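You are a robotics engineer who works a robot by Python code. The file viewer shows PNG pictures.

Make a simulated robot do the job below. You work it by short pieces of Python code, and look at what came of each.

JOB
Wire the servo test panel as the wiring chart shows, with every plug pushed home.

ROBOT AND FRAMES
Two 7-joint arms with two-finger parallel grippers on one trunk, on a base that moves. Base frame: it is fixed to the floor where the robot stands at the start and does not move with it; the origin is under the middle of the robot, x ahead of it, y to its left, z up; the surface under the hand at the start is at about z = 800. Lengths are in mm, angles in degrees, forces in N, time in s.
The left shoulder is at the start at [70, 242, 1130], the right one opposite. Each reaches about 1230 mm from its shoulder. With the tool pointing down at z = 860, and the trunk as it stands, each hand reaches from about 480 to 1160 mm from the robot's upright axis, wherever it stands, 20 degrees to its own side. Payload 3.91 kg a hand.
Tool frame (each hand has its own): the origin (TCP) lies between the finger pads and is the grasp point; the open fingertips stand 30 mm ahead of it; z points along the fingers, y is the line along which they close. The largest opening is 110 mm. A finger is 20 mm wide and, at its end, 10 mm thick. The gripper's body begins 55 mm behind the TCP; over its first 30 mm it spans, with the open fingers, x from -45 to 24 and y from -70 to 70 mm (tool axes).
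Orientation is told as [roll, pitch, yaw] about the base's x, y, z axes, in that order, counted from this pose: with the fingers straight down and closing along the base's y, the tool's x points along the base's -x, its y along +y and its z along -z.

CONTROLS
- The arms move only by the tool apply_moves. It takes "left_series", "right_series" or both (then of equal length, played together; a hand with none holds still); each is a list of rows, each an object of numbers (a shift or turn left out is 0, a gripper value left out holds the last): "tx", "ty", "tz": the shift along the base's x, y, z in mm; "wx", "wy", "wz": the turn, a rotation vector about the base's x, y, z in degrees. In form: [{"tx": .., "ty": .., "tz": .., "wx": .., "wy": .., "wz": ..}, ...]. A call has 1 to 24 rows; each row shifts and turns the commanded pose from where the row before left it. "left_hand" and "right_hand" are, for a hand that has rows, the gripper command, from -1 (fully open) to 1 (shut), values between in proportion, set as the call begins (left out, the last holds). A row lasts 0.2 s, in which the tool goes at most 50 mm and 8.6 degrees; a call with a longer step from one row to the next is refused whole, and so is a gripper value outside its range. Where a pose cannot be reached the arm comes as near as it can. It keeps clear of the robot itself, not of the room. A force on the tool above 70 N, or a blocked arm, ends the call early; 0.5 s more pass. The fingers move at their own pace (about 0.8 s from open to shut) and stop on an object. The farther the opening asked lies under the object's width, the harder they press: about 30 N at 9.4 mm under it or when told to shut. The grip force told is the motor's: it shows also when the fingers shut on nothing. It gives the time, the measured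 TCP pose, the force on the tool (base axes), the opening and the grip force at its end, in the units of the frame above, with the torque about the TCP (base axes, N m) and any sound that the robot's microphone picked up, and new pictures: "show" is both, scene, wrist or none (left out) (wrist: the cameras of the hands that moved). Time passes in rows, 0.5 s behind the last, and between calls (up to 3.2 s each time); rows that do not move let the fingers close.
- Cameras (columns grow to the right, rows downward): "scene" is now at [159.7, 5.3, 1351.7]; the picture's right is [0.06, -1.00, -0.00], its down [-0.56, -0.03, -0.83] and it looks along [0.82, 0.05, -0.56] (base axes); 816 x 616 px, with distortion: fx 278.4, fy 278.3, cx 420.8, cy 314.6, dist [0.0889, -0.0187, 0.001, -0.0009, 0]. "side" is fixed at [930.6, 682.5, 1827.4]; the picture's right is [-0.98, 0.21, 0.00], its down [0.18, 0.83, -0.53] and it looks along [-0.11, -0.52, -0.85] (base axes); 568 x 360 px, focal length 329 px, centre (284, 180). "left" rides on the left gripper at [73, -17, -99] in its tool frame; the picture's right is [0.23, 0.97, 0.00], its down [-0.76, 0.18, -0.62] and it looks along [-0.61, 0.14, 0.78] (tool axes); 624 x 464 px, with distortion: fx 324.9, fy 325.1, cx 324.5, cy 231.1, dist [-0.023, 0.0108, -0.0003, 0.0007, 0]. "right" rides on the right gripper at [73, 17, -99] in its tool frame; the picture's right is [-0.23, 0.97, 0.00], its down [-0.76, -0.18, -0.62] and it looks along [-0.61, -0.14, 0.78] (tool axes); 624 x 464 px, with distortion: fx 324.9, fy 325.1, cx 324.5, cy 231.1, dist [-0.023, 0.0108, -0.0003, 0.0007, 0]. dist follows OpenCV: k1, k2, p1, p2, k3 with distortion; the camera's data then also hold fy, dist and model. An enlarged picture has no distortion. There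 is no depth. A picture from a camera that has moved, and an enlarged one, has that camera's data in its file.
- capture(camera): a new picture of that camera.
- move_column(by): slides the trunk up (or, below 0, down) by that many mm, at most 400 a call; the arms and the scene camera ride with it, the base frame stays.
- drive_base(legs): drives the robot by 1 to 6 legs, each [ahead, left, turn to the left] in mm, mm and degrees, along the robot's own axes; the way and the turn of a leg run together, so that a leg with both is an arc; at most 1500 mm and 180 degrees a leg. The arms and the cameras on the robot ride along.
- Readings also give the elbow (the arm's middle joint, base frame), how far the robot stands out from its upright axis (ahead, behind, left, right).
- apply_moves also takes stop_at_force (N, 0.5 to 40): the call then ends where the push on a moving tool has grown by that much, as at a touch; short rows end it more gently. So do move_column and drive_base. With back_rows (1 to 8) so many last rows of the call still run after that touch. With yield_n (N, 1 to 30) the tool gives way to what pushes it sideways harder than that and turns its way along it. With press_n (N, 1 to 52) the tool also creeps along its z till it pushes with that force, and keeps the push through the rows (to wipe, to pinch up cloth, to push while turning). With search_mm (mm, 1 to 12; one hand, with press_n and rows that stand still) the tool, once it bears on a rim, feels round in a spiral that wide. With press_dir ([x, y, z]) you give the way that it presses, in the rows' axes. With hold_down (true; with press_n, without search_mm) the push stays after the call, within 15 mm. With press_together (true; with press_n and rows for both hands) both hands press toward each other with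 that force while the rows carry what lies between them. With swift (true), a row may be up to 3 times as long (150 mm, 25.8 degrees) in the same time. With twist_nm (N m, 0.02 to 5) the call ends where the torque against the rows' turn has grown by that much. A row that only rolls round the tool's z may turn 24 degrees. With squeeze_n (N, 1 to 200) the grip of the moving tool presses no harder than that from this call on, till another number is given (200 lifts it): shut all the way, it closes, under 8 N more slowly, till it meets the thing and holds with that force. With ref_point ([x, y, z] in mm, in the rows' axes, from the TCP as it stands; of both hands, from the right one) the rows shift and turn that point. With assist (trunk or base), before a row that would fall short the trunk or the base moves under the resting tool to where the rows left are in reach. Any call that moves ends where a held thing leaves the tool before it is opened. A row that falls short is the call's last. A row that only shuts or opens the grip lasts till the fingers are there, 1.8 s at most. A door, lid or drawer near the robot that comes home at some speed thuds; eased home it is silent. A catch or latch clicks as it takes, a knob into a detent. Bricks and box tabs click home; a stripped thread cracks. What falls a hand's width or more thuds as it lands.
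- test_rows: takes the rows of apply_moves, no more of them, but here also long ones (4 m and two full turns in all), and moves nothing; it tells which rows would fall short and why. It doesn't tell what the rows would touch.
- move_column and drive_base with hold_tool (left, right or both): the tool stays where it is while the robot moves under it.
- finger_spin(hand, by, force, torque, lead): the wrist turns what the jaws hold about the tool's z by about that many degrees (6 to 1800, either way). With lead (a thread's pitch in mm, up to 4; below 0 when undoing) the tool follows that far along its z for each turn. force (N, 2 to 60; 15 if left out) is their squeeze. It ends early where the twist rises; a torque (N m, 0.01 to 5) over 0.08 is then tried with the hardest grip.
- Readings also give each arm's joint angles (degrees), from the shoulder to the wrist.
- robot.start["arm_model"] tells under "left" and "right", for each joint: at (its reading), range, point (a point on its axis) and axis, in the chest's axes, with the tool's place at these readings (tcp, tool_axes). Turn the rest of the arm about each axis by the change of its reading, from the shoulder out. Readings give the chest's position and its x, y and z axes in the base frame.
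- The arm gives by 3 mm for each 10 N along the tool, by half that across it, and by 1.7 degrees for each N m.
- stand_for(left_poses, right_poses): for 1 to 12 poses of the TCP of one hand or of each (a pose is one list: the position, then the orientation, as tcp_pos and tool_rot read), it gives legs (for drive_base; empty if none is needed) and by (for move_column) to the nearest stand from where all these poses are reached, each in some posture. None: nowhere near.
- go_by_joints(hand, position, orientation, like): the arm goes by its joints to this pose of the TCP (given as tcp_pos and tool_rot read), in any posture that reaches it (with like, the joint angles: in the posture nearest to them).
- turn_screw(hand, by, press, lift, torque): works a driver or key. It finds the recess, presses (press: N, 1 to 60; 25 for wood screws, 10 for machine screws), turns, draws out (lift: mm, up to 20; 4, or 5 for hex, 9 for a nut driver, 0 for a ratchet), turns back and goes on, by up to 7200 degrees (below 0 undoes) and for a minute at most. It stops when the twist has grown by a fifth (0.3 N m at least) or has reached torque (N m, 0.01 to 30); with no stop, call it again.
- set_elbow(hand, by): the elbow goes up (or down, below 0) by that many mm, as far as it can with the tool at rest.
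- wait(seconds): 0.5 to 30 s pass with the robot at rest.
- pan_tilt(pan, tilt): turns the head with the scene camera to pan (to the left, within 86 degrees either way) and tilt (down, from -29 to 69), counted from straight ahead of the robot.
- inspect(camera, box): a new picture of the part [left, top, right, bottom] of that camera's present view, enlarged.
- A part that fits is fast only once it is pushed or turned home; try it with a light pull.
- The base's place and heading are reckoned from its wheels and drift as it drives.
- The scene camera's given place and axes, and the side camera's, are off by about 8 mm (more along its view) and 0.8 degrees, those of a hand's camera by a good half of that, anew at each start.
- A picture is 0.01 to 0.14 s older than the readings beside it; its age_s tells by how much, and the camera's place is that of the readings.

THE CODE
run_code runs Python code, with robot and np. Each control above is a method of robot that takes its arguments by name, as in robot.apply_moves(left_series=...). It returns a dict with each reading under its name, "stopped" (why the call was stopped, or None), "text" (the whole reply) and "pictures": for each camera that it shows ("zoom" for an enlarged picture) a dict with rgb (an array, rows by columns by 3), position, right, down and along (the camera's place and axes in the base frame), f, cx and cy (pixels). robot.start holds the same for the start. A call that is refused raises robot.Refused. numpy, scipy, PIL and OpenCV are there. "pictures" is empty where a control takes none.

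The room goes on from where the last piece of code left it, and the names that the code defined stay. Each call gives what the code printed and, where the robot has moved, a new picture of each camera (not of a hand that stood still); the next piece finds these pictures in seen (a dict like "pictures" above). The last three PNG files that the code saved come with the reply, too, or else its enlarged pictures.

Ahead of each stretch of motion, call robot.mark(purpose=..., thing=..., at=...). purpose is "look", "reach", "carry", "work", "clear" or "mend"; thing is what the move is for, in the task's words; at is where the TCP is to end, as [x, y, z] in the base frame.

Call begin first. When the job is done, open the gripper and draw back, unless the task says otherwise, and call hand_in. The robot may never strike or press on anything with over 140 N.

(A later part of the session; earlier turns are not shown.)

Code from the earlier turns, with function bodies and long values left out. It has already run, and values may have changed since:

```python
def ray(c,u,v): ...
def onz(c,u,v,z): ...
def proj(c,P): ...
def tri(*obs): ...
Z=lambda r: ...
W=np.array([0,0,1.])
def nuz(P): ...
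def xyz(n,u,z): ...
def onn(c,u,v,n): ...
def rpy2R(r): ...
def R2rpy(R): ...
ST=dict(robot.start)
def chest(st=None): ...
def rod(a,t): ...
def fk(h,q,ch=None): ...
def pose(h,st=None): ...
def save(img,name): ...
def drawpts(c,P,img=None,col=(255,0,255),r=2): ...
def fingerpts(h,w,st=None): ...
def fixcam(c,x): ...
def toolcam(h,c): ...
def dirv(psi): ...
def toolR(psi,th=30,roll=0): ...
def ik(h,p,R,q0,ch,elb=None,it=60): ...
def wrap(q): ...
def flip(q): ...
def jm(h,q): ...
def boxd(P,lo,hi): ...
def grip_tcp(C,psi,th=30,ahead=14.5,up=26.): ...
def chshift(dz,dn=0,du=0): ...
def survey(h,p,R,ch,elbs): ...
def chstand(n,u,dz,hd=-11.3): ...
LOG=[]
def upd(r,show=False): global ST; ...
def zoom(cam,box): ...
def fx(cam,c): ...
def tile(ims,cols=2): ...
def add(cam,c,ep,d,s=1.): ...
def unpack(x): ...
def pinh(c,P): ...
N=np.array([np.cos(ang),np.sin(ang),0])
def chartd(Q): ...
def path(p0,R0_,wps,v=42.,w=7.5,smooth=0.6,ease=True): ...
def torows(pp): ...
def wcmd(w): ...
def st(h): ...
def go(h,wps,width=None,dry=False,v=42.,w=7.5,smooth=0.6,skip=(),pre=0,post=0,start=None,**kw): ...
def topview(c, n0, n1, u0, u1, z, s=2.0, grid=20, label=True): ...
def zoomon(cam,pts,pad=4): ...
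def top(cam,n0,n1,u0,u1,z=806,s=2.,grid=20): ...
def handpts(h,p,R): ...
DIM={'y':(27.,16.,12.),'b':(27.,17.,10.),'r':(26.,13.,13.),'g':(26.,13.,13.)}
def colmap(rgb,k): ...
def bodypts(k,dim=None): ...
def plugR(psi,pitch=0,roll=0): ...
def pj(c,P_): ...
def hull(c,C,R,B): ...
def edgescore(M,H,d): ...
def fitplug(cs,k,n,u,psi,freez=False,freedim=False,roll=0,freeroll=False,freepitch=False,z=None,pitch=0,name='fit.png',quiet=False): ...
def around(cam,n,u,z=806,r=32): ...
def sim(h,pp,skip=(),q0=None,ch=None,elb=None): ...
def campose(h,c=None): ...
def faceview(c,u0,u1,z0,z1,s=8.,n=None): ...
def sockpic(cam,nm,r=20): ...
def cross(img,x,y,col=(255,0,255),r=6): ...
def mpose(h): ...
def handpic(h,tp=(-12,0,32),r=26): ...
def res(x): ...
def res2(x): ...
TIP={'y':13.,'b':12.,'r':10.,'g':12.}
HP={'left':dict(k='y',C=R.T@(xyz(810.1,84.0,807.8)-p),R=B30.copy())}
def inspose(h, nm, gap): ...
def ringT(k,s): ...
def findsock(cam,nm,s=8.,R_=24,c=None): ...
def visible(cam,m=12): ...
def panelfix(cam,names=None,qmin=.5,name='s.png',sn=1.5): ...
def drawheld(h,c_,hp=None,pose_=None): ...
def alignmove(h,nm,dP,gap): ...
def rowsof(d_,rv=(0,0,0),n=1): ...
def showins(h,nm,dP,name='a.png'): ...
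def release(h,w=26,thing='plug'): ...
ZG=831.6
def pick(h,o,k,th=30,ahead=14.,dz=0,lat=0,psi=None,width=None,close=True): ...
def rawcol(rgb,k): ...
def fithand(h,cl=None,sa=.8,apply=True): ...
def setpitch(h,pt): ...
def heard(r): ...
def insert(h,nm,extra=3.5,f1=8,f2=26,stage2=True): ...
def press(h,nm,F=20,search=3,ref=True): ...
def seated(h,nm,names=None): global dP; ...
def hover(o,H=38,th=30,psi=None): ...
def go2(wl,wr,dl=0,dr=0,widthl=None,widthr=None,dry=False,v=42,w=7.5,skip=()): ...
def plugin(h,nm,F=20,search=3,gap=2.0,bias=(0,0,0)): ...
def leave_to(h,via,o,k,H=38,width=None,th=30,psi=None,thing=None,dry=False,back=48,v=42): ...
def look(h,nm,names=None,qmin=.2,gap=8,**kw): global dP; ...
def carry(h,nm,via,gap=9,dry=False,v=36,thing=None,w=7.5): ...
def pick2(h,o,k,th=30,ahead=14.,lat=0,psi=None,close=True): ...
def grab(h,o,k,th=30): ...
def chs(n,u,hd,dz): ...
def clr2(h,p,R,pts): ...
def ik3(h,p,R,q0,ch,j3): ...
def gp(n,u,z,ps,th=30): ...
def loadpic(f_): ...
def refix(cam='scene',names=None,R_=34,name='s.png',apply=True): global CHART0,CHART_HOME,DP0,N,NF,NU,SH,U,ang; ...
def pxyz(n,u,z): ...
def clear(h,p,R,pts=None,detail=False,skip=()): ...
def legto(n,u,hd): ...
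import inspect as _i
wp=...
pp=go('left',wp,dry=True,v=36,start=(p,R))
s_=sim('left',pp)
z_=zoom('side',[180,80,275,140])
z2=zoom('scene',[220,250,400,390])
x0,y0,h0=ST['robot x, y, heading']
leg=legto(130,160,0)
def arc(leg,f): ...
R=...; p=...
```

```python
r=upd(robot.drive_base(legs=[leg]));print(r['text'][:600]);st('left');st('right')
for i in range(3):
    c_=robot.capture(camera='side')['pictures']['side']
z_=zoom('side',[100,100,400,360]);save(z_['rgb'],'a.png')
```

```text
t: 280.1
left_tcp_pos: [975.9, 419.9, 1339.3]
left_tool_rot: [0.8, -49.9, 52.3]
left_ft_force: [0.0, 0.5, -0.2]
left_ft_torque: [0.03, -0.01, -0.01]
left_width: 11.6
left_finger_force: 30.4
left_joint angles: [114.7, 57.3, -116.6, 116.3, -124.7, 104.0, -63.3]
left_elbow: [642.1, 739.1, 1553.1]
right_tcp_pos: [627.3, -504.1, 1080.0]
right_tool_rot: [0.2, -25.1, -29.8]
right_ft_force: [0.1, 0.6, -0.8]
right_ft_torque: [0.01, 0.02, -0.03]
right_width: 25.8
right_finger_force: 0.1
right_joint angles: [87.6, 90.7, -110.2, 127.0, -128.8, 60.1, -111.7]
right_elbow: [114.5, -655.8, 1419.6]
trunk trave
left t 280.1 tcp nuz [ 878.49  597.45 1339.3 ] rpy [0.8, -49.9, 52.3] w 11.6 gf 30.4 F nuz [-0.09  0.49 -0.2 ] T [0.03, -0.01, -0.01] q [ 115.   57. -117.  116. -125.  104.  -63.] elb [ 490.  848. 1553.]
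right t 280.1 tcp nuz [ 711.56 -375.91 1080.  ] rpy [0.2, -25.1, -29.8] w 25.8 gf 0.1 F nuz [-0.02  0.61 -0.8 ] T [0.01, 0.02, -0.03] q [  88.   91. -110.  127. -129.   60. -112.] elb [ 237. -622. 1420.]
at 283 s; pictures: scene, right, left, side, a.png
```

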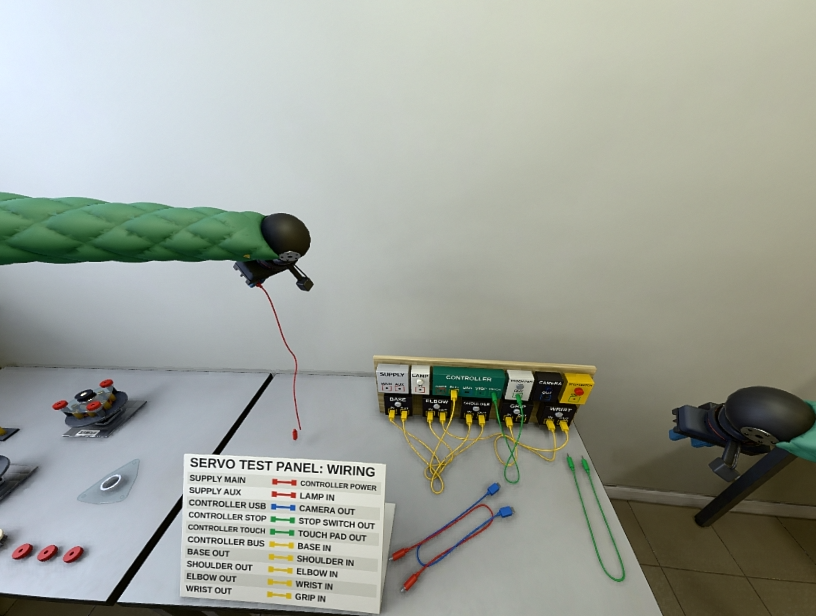

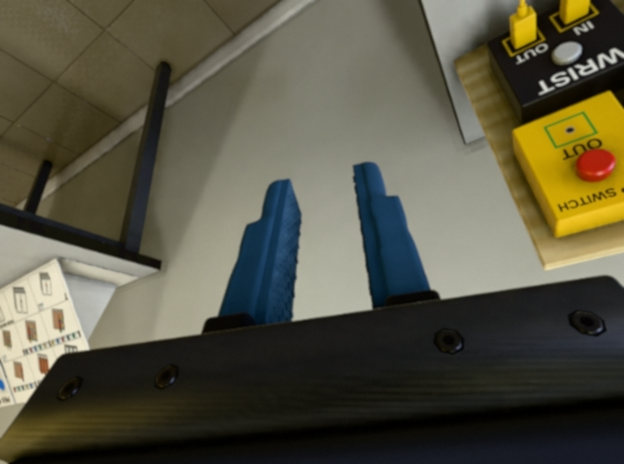

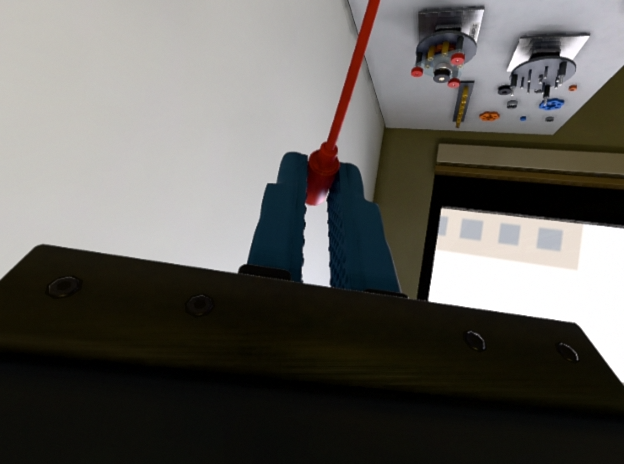

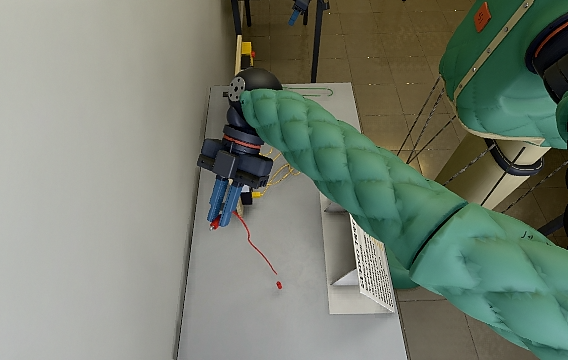

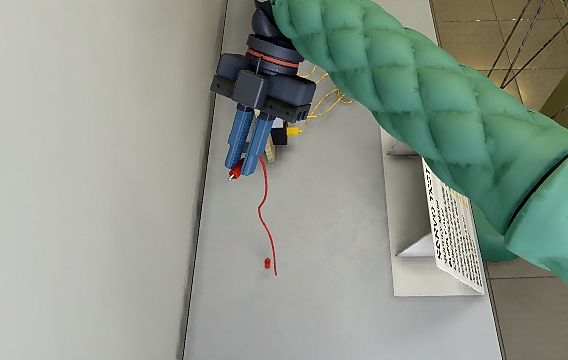

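```python
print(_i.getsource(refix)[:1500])
x=refix();print(ST['robot x, y, heading'],nuz([*ST['robot x, y, heading'][:2],0]))
c_=fx('scene',robot.capture(camera='scene')['pictures']['scene'])
print([nuz(onz(c_,uv,800)).round() for uv in ((272,376),(110,612),(215,455))])
save(top('scene',440,1100,-320,850,z=806,s=.8,grid=100),'a.png')
st('left')
```

```text
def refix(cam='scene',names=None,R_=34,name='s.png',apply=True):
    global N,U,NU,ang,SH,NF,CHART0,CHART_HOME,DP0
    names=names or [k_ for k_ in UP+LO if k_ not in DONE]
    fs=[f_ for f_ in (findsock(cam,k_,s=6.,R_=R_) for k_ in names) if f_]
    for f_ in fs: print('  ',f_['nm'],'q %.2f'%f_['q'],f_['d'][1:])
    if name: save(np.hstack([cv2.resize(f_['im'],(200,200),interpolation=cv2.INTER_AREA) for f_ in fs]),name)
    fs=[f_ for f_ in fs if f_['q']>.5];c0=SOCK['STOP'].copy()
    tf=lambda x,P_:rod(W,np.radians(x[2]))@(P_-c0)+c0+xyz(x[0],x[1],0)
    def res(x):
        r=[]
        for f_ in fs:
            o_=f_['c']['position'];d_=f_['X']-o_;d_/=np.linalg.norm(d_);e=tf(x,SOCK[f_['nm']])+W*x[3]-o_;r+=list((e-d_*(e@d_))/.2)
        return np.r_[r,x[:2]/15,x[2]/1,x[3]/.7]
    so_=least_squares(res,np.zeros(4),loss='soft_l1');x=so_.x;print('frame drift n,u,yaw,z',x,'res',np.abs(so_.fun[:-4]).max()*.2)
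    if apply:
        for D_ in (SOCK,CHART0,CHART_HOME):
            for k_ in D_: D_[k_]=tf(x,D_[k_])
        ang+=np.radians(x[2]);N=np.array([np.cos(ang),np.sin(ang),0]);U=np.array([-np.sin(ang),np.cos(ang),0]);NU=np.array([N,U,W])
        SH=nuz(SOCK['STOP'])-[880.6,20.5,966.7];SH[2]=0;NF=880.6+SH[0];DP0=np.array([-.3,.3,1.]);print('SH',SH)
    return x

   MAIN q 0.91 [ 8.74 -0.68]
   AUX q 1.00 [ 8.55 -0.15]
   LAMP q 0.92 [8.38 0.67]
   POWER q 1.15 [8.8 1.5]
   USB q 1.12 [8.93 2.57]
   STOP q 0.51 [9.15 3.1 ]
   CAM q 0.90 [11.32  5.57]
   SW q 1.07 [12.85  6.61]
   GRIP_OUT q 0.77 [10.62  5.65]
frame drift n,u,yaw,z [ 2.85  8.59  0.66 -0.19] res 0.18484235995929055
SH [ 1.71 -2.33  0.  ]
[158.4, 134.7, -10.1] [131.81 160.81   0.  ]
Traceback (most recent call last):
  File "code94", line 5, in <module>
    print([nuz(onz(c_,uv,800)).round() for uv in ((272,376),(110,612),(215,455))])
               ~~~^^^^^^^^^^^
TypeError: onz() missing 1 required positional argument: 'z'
at 299 s; pictures: s.png
```

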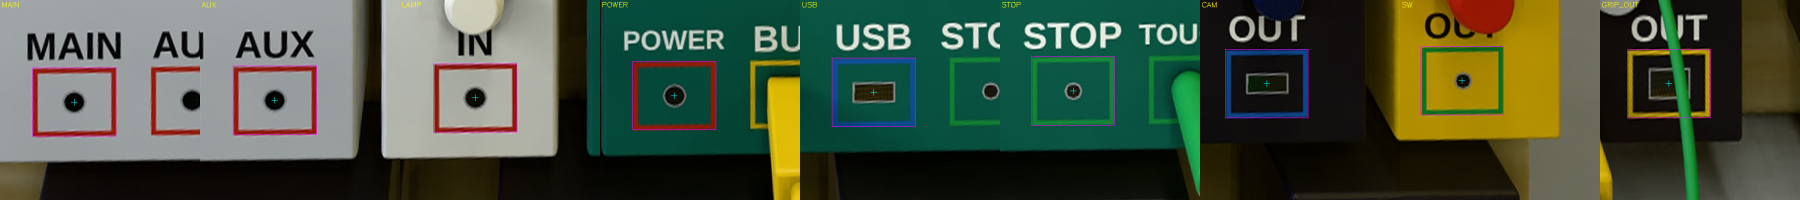

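```python
save(top('scene',440,1100,-320,850,z=806,s=.8,grid=100),'a.png')
via=[(xyz(885,640,1300),toolR(60,46)),(xyz(870,590,1170),toolR(40,36)),(xyz(825,420,1040),toolR(10,29)),(xyz(822,330,1000),toolR(0,28))]
pp=carry('left','MAIN',via,dry=True,v=34)
print(nuz(inspose('left','MAIN',TIP['r']+9)[0]),R2rpy(inspose('left','MAIN',TIP['r']+9)[1]),TIP,DIM,HP['left'])
```

```text
18 rows {'q': [90.0, 40.0, -123.0, 118.0, -138.0, 61.0, -83.0], 'elbow': [635.0, 728.0, 1415.0], 'clear': {'chart': (62, 'cam', 15), 'panel': (36, 'hand', 17)}, 'jm': (12, 6, 0), 'err': 0.0} | every row is in reach
[834.15 304.93 990.82] [  0.   -28.   -10.28] {'y': 13.0, 'b': 10.0, 'r': 10.0, 'g': 14.0} {'y': (27.0, 16.6, 13.0), 'b': (27.0, 16.6, 13.0), 'r': (27.4, 13.0, 13.0), 'g': (27.4, 13.0, 13.0)} {'k': 'r', 'C': array([-2.33,  0.  , 28.55]), 'R': array([[-0.88,  0.  , -0.47],
       [ 0.  ,  1.  ,  0.  ],
       [ 0.47,  0.  , -0.88]]), 'a0': array([ 15.46,   0.  , -24.12]), 'B': array([[-0.88,  0.  , -0.47],
       [ 0.  ,  1.  ,  0.  ],
       [ 0.47,  0.  , -0.88]])}
at 305 s; pictures: scene, side, a.png
```

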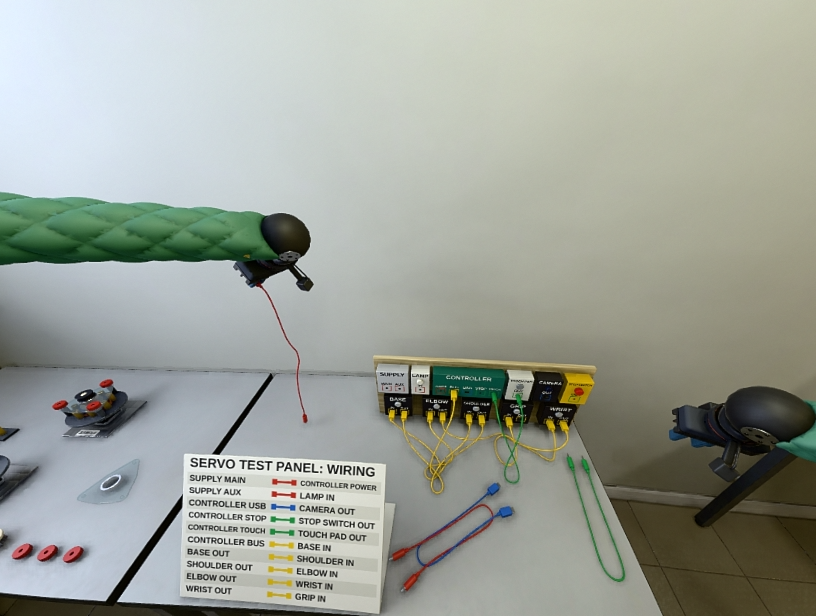

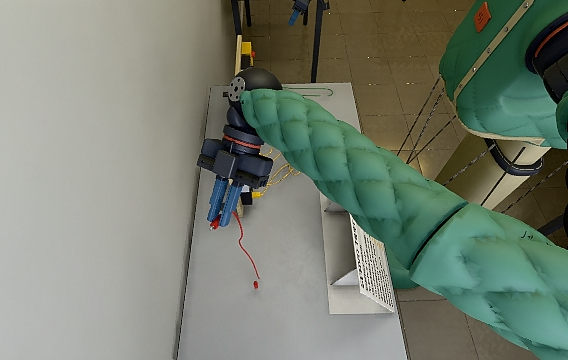

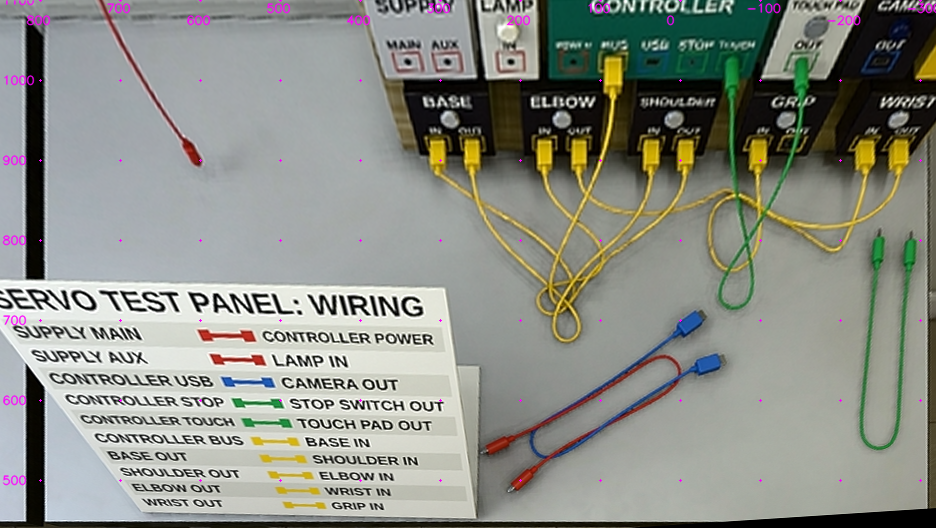

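```python
via=[(xyz(878,625,1295),toolR(58,46)),(xyz(865,570,1170),toolR(38,36)),(xyz(825,420,1045),toolR(10,29)),(xyz(818,335,1003),toolR(0,28))]
r=carry('left','MAIN',via,v=32)
look('left','MAIN')
```

```text
left t 310.6 tcp nuz [834.59 305.98 992.  ] rpy [-0.2, -28.1, -9.9] w 11.6 gf 29.7 F nuz [-0.01 -0.51  0.  ] T [0.0, 0.02, 0.01] q [  90.   40. -123.  117. -139.   60.  -82.] elb [ 634.  731. 1416.]
reading offset [0.33 0.68 0.1 ]
held fit ahead,side,up,pitch [ 15.16   0.17 -26.8    2.03] score 0.32 (at grip [ 15.46   0.   -24.12] )
   MAIN q 0.24 [1.33 2.33]
   AUX q 0.76 [1.83 2.48]
   LAMP q 0.75 [2.07 2.64]
panel shift [0.75 1.5  2.01]
align by [ 8.62 -0.76  3.98] [ 0.2   2.11 -0.15]
at 322 s; pictures: scene, left, side, s.png, a.png
```

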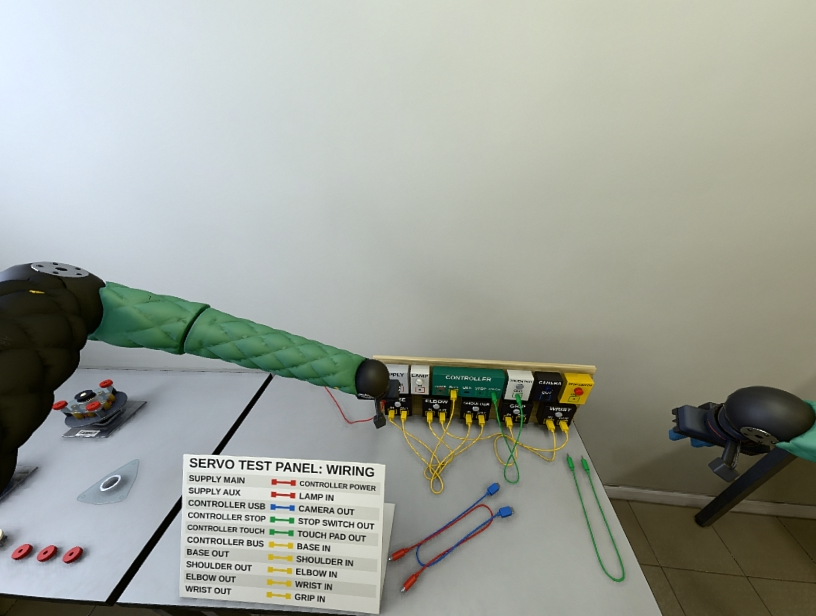

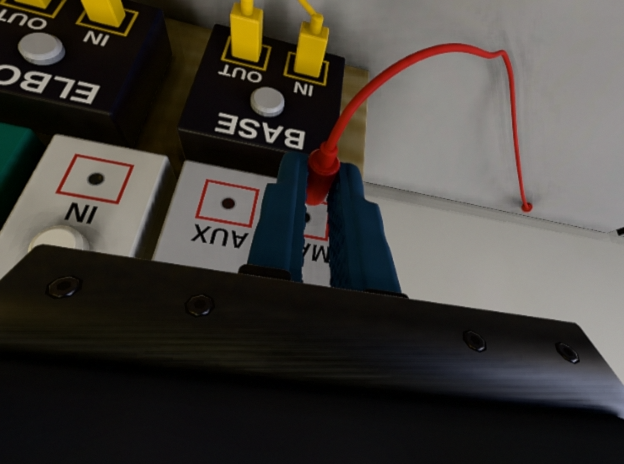

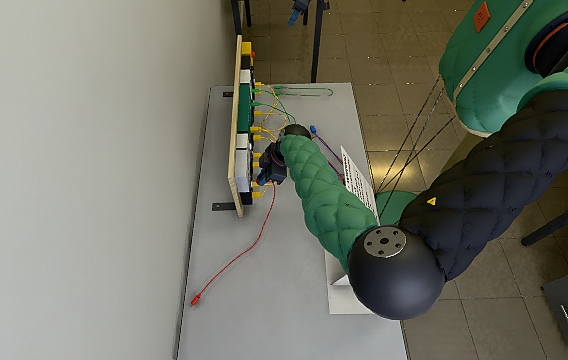

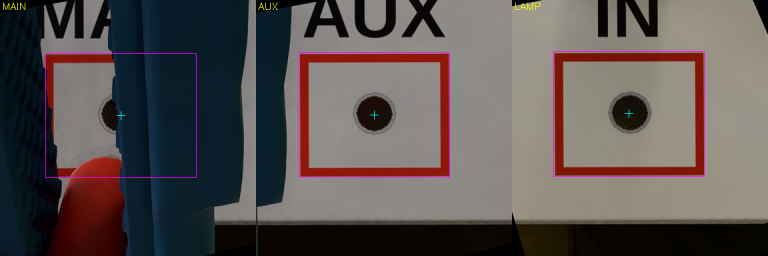

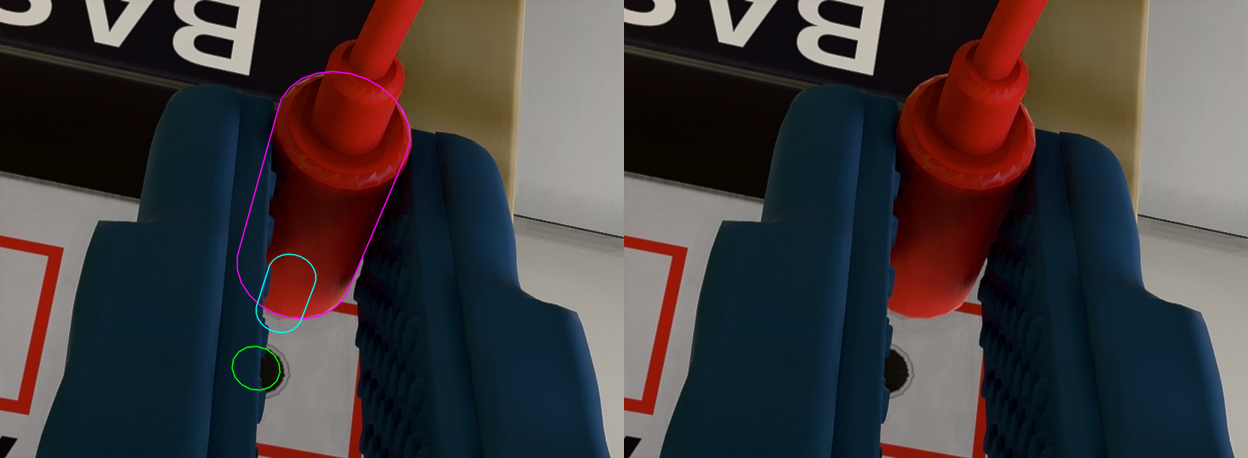

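```python
look('left','MAIN')
```

```text
reading offset [0.21 0.93 0.1 ]
held fit ahead,side,up,pitch [ 15.16   0.28 -26.72   1.9 ] score 0.31 (at grip [ 15.46   0.   -24.12] )
   MAIN q 0.24 [1.36 2.3 ]
   AUX q 0.75 [1.83 2.46]
   LAMP q 0.76 [2.08 2.6 ]
panel shift [0.69 1.52 2.01]
align by [ 8.5  -0.85  3.87] [ 0.2   1.97 -0.15]
at 330 s; pictures: s.png, a.png
```

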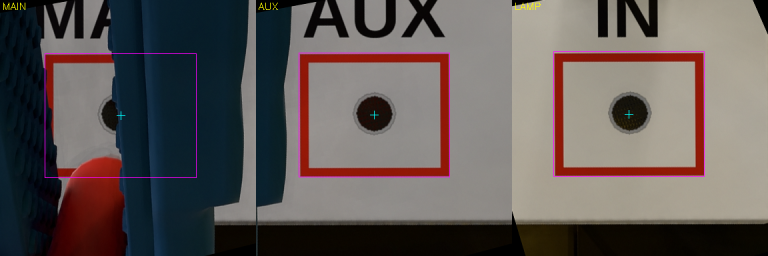

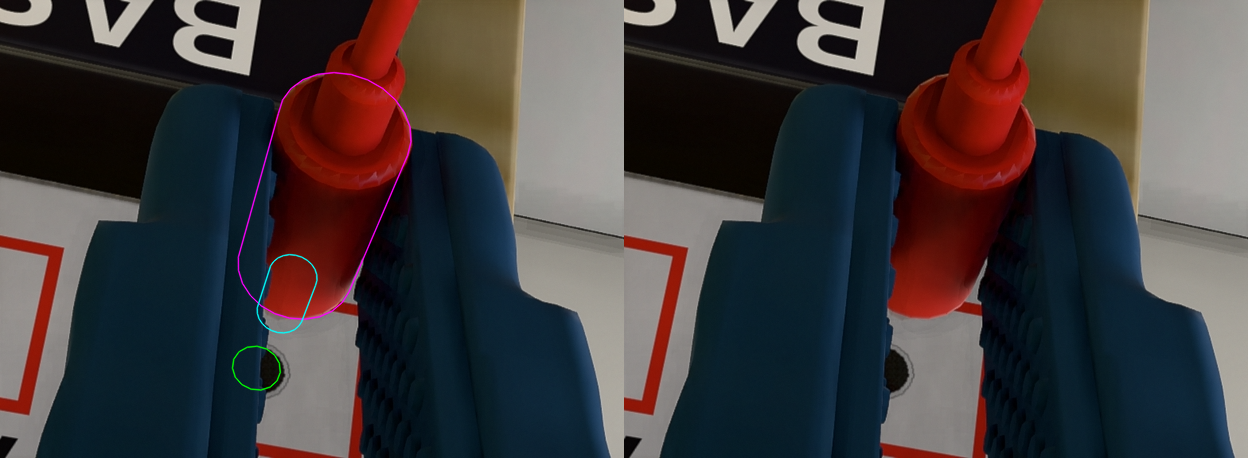

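```python
r=plugin('left','MAIN',gap=2.5,bias=(0,.4,.6))
seated('left','MAIN',['AUX','LAMP'])
c_=handpic('left',(-6,0,35),30);save(c_['rgb'],'a.png')
```

```text
align by [ 8.   -0.45  4.47] [ 0.2   1.97 -0.15]
STOPPED stopped in row 3 (left hand): it sank and bears again, or is held from two sides; the commanded pose is now the measured one
left t 336.0 tcp nuz [856.63 305.51 995.9 ] rpy [0.2, -25.1, -10.3] w 11.6 gf 30.2 F nuz [-5.74  1.4   1.3 ] T [0.06, 0.06, 0.05] q [  91.   39. -122.  114. -132.   59.  -87.] elb [ 641.  723. 1424.]
heard snap went [ 6.23 -0.19  0.1 ] dt 4.7
body front rel. socket [ 0.58 -0.52 -1.02]
   AUX q 0.82 [0.58 0.9 ]
   LAMP q 0.78 [0.29 0.9 ]
panel shift nuz [-0.48  0.65  1.23] res 0.020823517484167553
held fit ahead,side,up,pitch [ 15.15   0.3  -26.72   1.8 ] score 0.32 (at grip [ 15.46   0.   -24.12] )
seated: body front rel. socket [ 1.74  0.37 -0.27] axis [ 1.   -0.   -0.02]
at 336 s; pictures: scene, left, side, a.png
```

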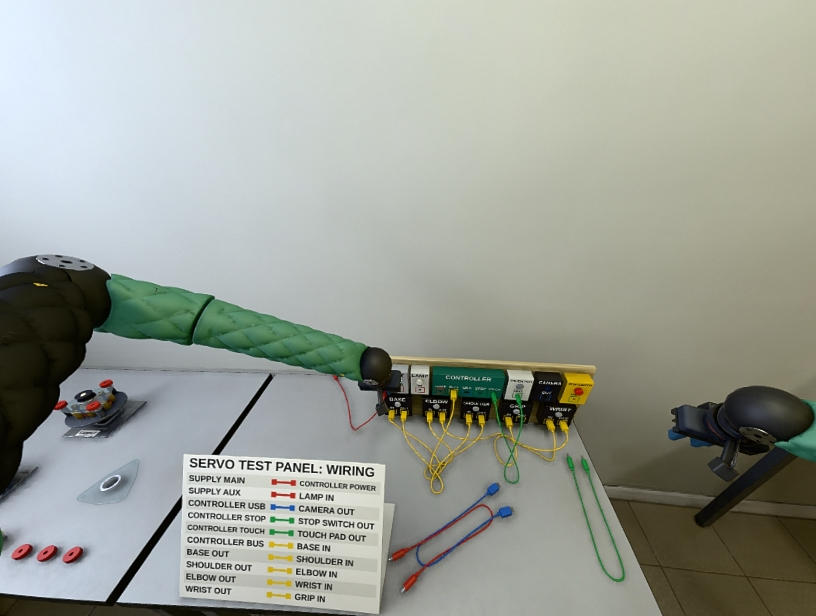

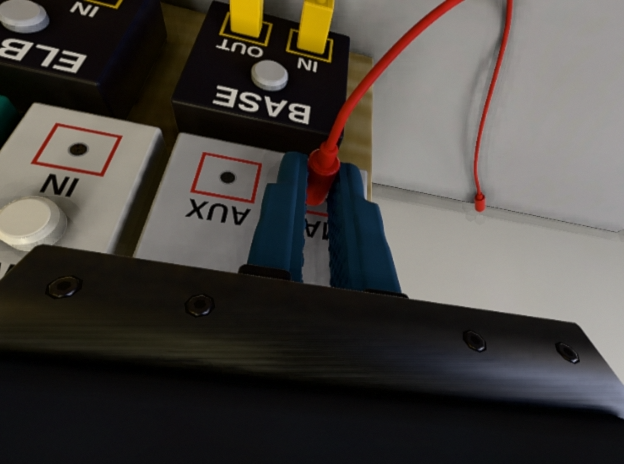

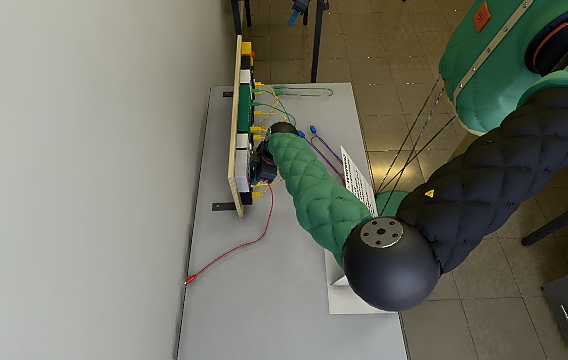

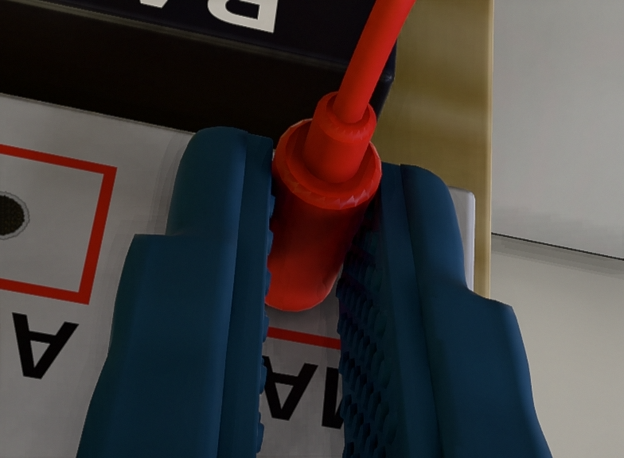

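```python
c1=around('side',1065,570,r=60);c2=around('scene',1065,570,r=60);c3=around('left',1065,570,r=60)
save(topview(c1,1000,1120,500,630,806,5.,20),'a.png');save(topview(c2,1000,1120,500,630,806,5.,20),'b.png');save(c3['rgb'],'c.png')
```

```text
at 336 s; pictures: a.png, b.png, c.png
```

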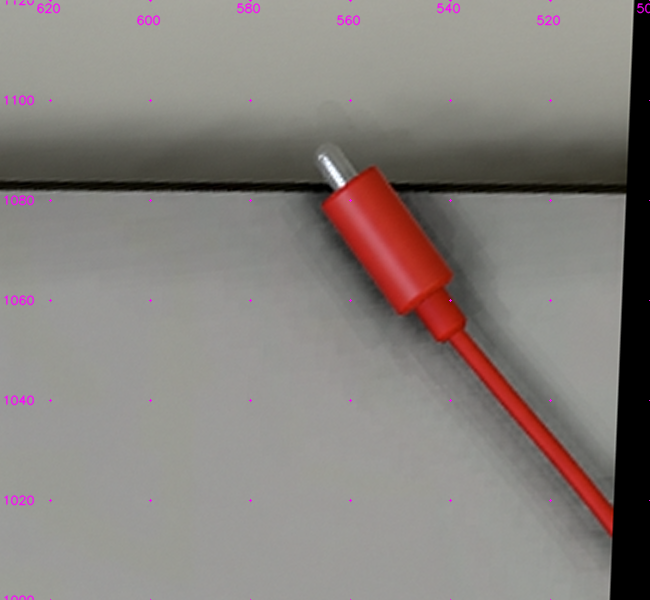

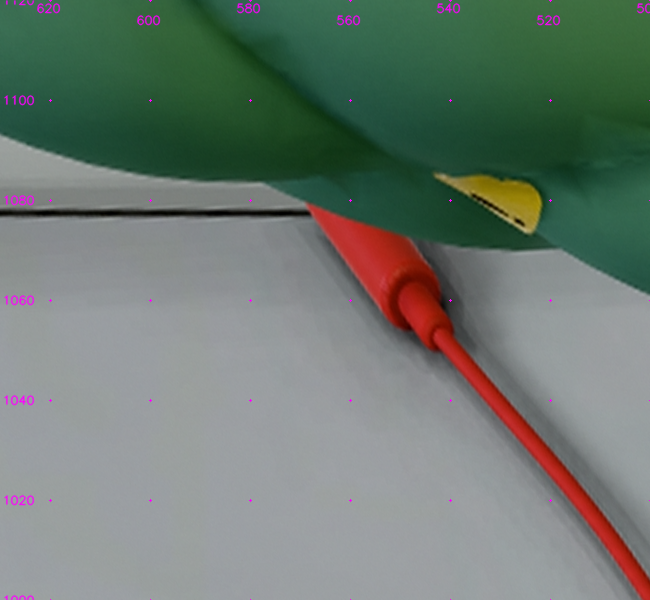

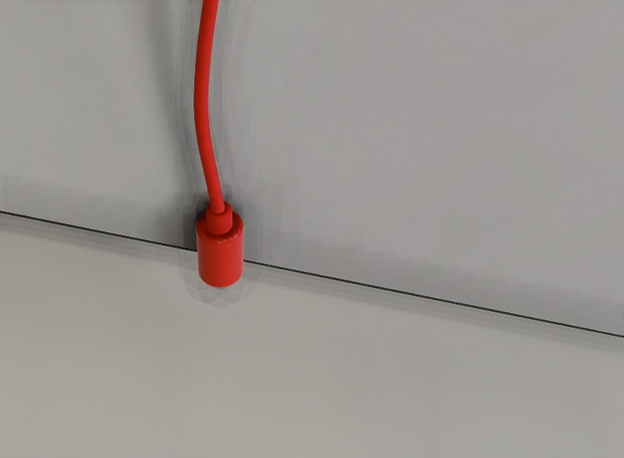

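```python
o=fitplug([around('side',1071,552),around('left',1071,552)],'r',1071,552,35)
o1=fitplug([around('side',1071,552)],'r',1071,552,35,name=None)
for th,ps in ((30,35),(34,27),(34,22),(36,27)):
    t=np.radians(th);ah=13+(30*np.sin(t)+10*np.cos(t)-23.66);pg=o['C']-dirv(ps)*ah;pg[2]=ZG
    print(th,ps,nuz(pg),clear('left',pg,toolR(ps,th),detail=True))
via=[(xyz(828,370,1040),toolR(5,28)),(xyz(860,490,1010),toolR(18,32)),(xyz(1000,525,925),toolR(26,34))]
pp=leave_to('left',via,o,'r',H=38,th=34,psi=26,dry=True)
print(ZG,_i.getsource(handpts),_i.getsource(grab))
```

```text
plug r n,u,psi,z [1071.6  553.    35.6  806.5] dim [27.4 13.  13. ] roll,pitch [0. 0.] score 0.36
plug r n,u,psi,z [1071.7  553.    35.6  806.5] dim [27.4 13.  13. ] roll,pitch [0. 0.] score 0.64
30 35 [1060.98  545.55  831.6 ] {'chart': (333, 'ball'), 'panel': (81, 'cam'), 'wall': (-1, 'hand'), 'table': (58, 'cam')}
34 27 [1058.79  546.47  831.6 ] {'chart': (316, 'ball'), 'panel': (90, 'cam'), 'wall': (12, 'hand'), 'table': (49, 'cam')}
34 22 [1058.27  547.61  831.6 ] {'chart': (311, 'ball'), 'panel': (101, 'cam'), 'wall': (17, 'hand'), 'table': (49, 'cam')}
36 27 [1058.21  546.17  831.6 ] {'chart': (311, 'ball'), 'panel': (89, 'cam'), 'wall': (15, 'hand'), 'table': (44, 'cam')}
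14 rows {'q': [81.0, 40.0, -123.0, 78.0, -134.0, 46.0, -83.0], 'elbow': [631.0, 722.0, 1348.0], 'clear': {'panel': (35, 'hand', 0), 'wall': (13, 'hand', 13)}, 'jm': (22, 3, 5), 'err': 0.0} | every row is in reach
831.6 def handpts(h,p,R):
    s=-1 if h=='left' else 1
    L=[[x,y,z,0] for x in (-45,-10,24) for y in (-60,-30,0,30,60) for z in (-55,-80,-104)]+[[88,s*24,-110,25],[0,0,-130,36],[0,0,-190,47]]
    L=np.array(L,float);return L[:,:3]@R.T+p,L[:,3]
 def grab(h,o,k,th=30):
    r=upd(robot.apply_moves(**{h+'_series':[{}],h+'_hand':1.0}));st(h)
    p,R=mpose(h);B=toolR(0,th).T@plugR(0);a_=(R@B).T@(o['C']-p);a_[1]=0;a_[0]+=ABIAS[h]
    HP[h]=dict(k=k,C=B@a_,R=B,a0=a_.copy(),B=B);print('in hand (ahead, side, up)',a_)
at 336 s; pictures: scene, side, fit.png
```

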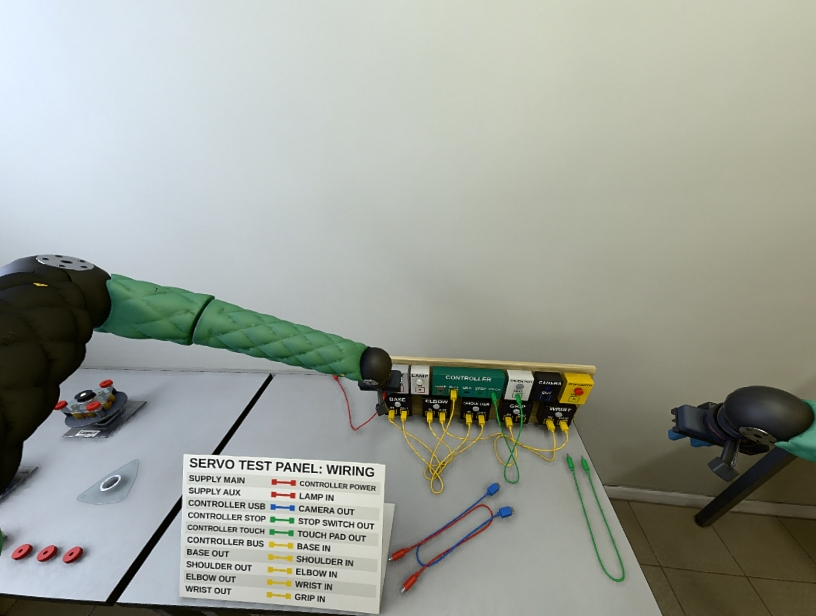

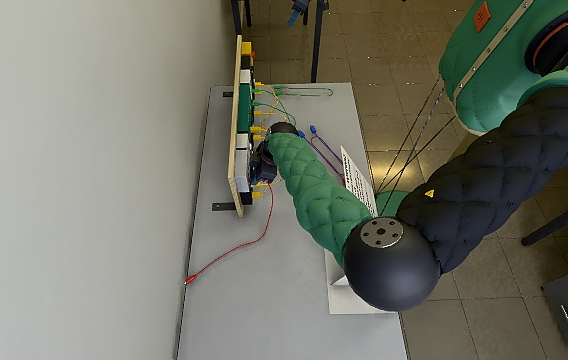

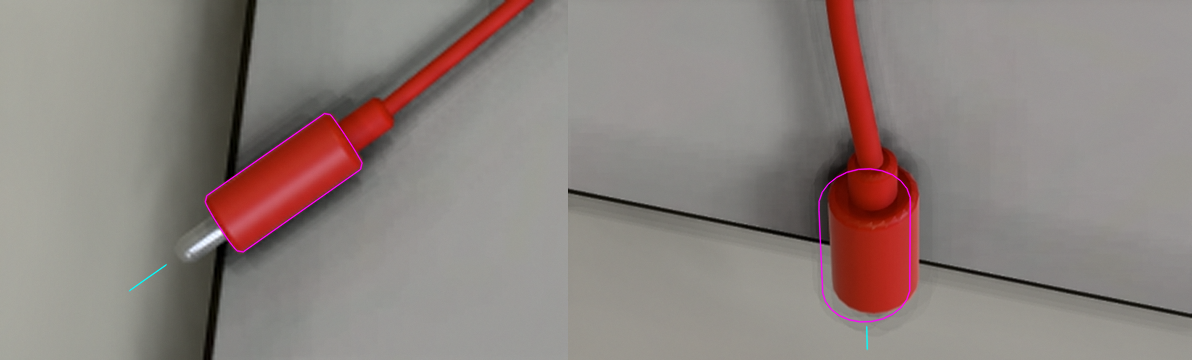

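```python
release('left',26,thing='red lead plug in SUPPLY MAIN')
via=[(xyz(828,370,1040),toolR(5,28)),(xyz(860,490,1010),toolR(18,32)),(xyz(1000,525,925),toolR(27,34))]
r=leave_to('left',via,o1,'r',H=38,th=34,psi=27)
o2=fitplug([around('left',o1['n'],o1['u'])],'r',o1['n'],o1['u'],o1['psi'])
```

```text
left t 340.5 tcp nuz [1059.5   544.66  868.8 ] rpy [-0.3, -34.3, 16.7] w 26.6 gf 0.0 F nuz [-0.02  0.1  -0.6 ] T [-0.03, -0.01, 0.0] q [  81.   39. -122.   77. -135.   46.  -82.] elb [ 628.  722. 1339.]
plug r n,u,psi,z [1073.2  556.2   36.5  806.5] dim [27.4 13.  13. ] roll,pitch [0. 0.] score 0.59
at 341 s; pictures: scene, left, side, fit.png
```

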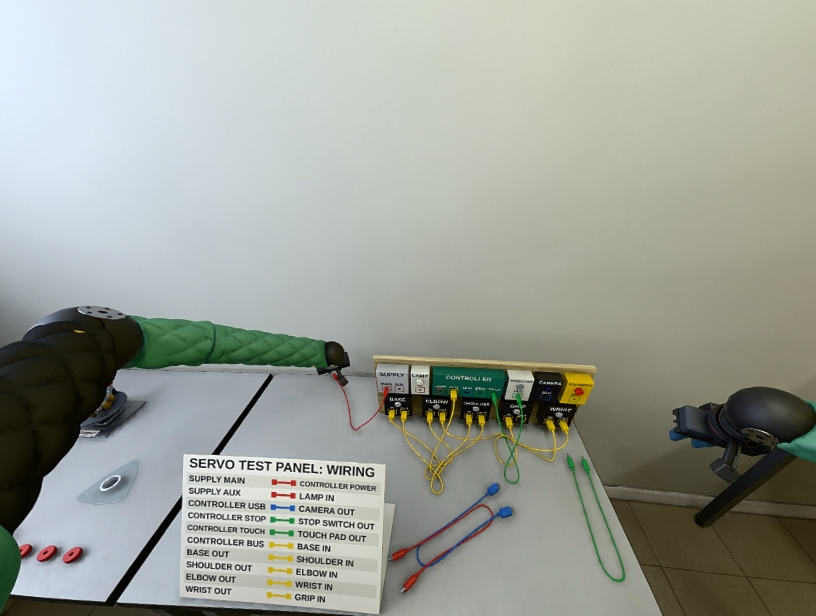

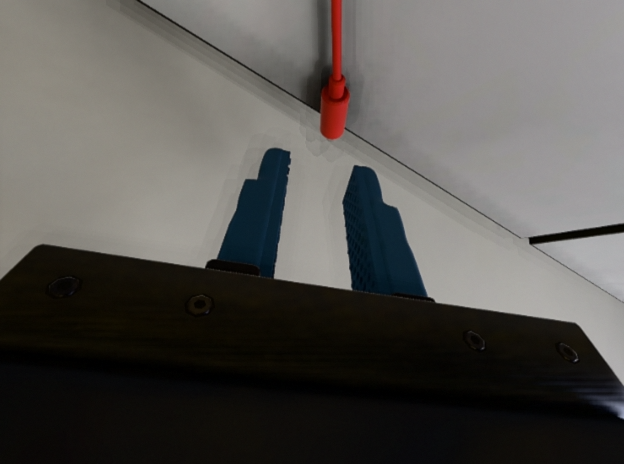

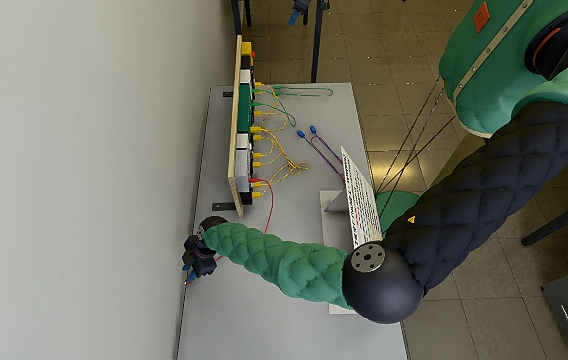

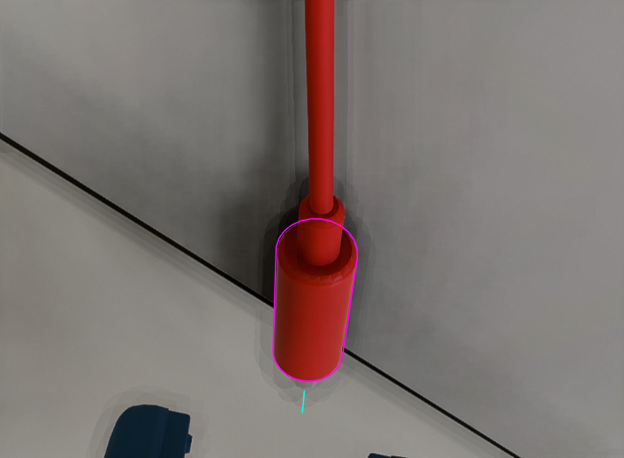

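```python
ok=pick2('left',o2,'r',th=34,ahead=13,psi=29,lat=-.5)
if ok:
    fithand('left');c_=handpic('left',(-6,0,35),30);save(c_['rgb'],'a.png')
    p,R=campose('left')
    via=[(p+W*30-N*8,R),(xyz(985,535,930),toolR(22,34)),(xyz(850,490,1020),toolR(10,34)),(xyz(806,380,1050),toolR(0,34)),(xyz(800,220,1035),toolR(0,34)),(xyz(802,150,1000),toolR(0,34))]
    pp=carry('left','POWER',via,dry=True,v=32)
```

```text
STOPPED stopped in row 9 (left hand): the force on the tool changed by as much as was asked; the commanded pose now lies on the row's line, as far along as the tool got
left t 343.5 tcp nuz [1062.37  549.55  831.2 ] rpy [0.0, -34.2, 18.8] w 26.6 gf 0.5 F nuz [-0.38 -0.17  1.5 ] T [-0.01, 0.0, 0.0] q [  77.   37. -121.   73. -136.   45.  -80.] elb [ 636.  707. 1315.]
left t 344.0 tcp nuz [1062.5   549.37  831.2 ] rpy [0.0, -34.2, 18.7] w 11.7 gf 30.1 F nuz [-0.33  0.14  0.  ] T [-0.01, 0.01, 0.02] q [  77.   37. -121.   73. -136.   45.  -80.] elb [ 636.  707. 1315.]
in hand (ahead, side, up) [ 14.12   0.   -24.04]
held fit ahead,side,up,pitch [ 14.49  -0.15 -24.23   0.41] score 0.34 (at grip [ 14.12   0.   -24.04] )
24 rows {'q': [85.0, 24.0, -117.0, 113.0, -142.0, 72.0, -73.0], 'elbow': [710.0, 589.0, 1375.0], 'clear': {'chart': (40, 'cam', 17), 'panel': (42, 'hand', 23), 'wall': (10, 'hand', 0), 'table': (60, 'cam', 0)}, 'jm': (17, 4, 14), 'err': 0.0} | every row is in reach
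at 344 s; pictures: scene, left, side, a.png
```

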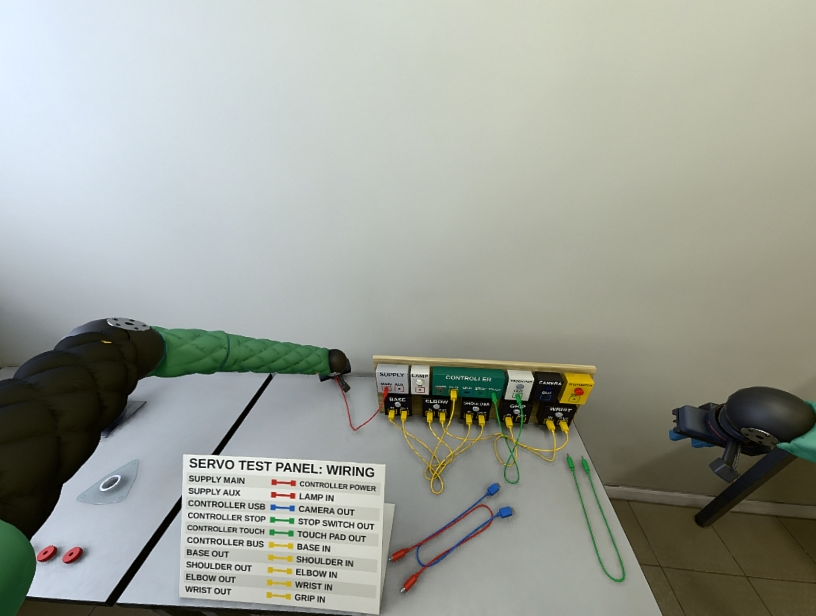

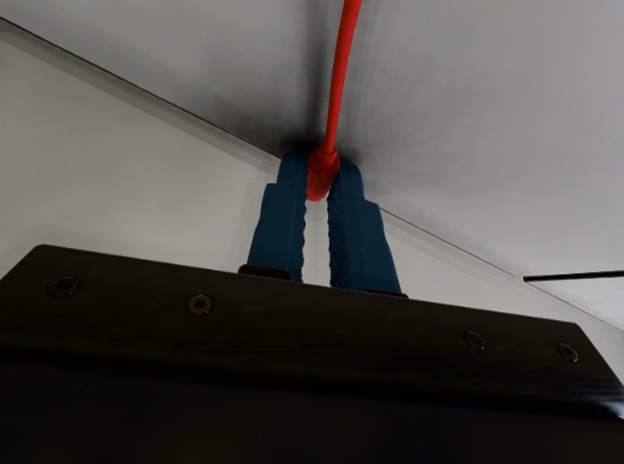

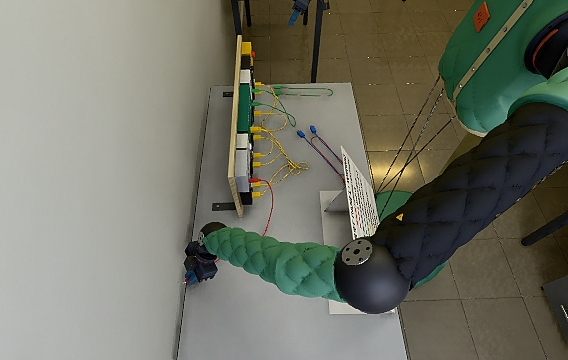

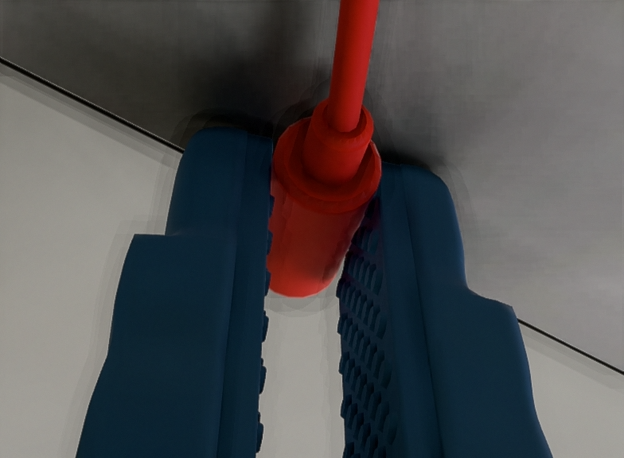

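```python
r=carry('left','POWER',via,v=33)
look('left','POWER')
```

```text
left t 349.1 tcp nuz [835.01 138.37 991.9 ] rpy [0.3, -33.5, -9.9] w 11.7 gf 29.6 F nuz [-0.15  0.28  0.2 ] T [-0.02, 0.0, 0.03] q [  85.   24. -117.  112. -142.   71.  -73.] elb [ 708.  594. 1374.]
reading offset [-0.34 -0.16 -0.32]
held fit ahead,side,up,pitch [ 14.35  -0.14 -24.25   0.3 ] score 0.35 (at grip [ 14.12   0.   -24.04] )
   AUX q 0.78 [0.25 1.07]
   LAMP q 0.77 [0.42 1.26]
   POWER q 0.17 [-0.49  1.41]
   USB q 1.07 [0.65 1.69]
   STOP q 0.62 [0.52 1.81]
panel shift [0.06 0.44 1.4 ]
align by [7.86 0.49 1.06] [-0.11 -0.45 -0.29]
at 350 s; pictures: scene, left, side, s.png, a.png
```

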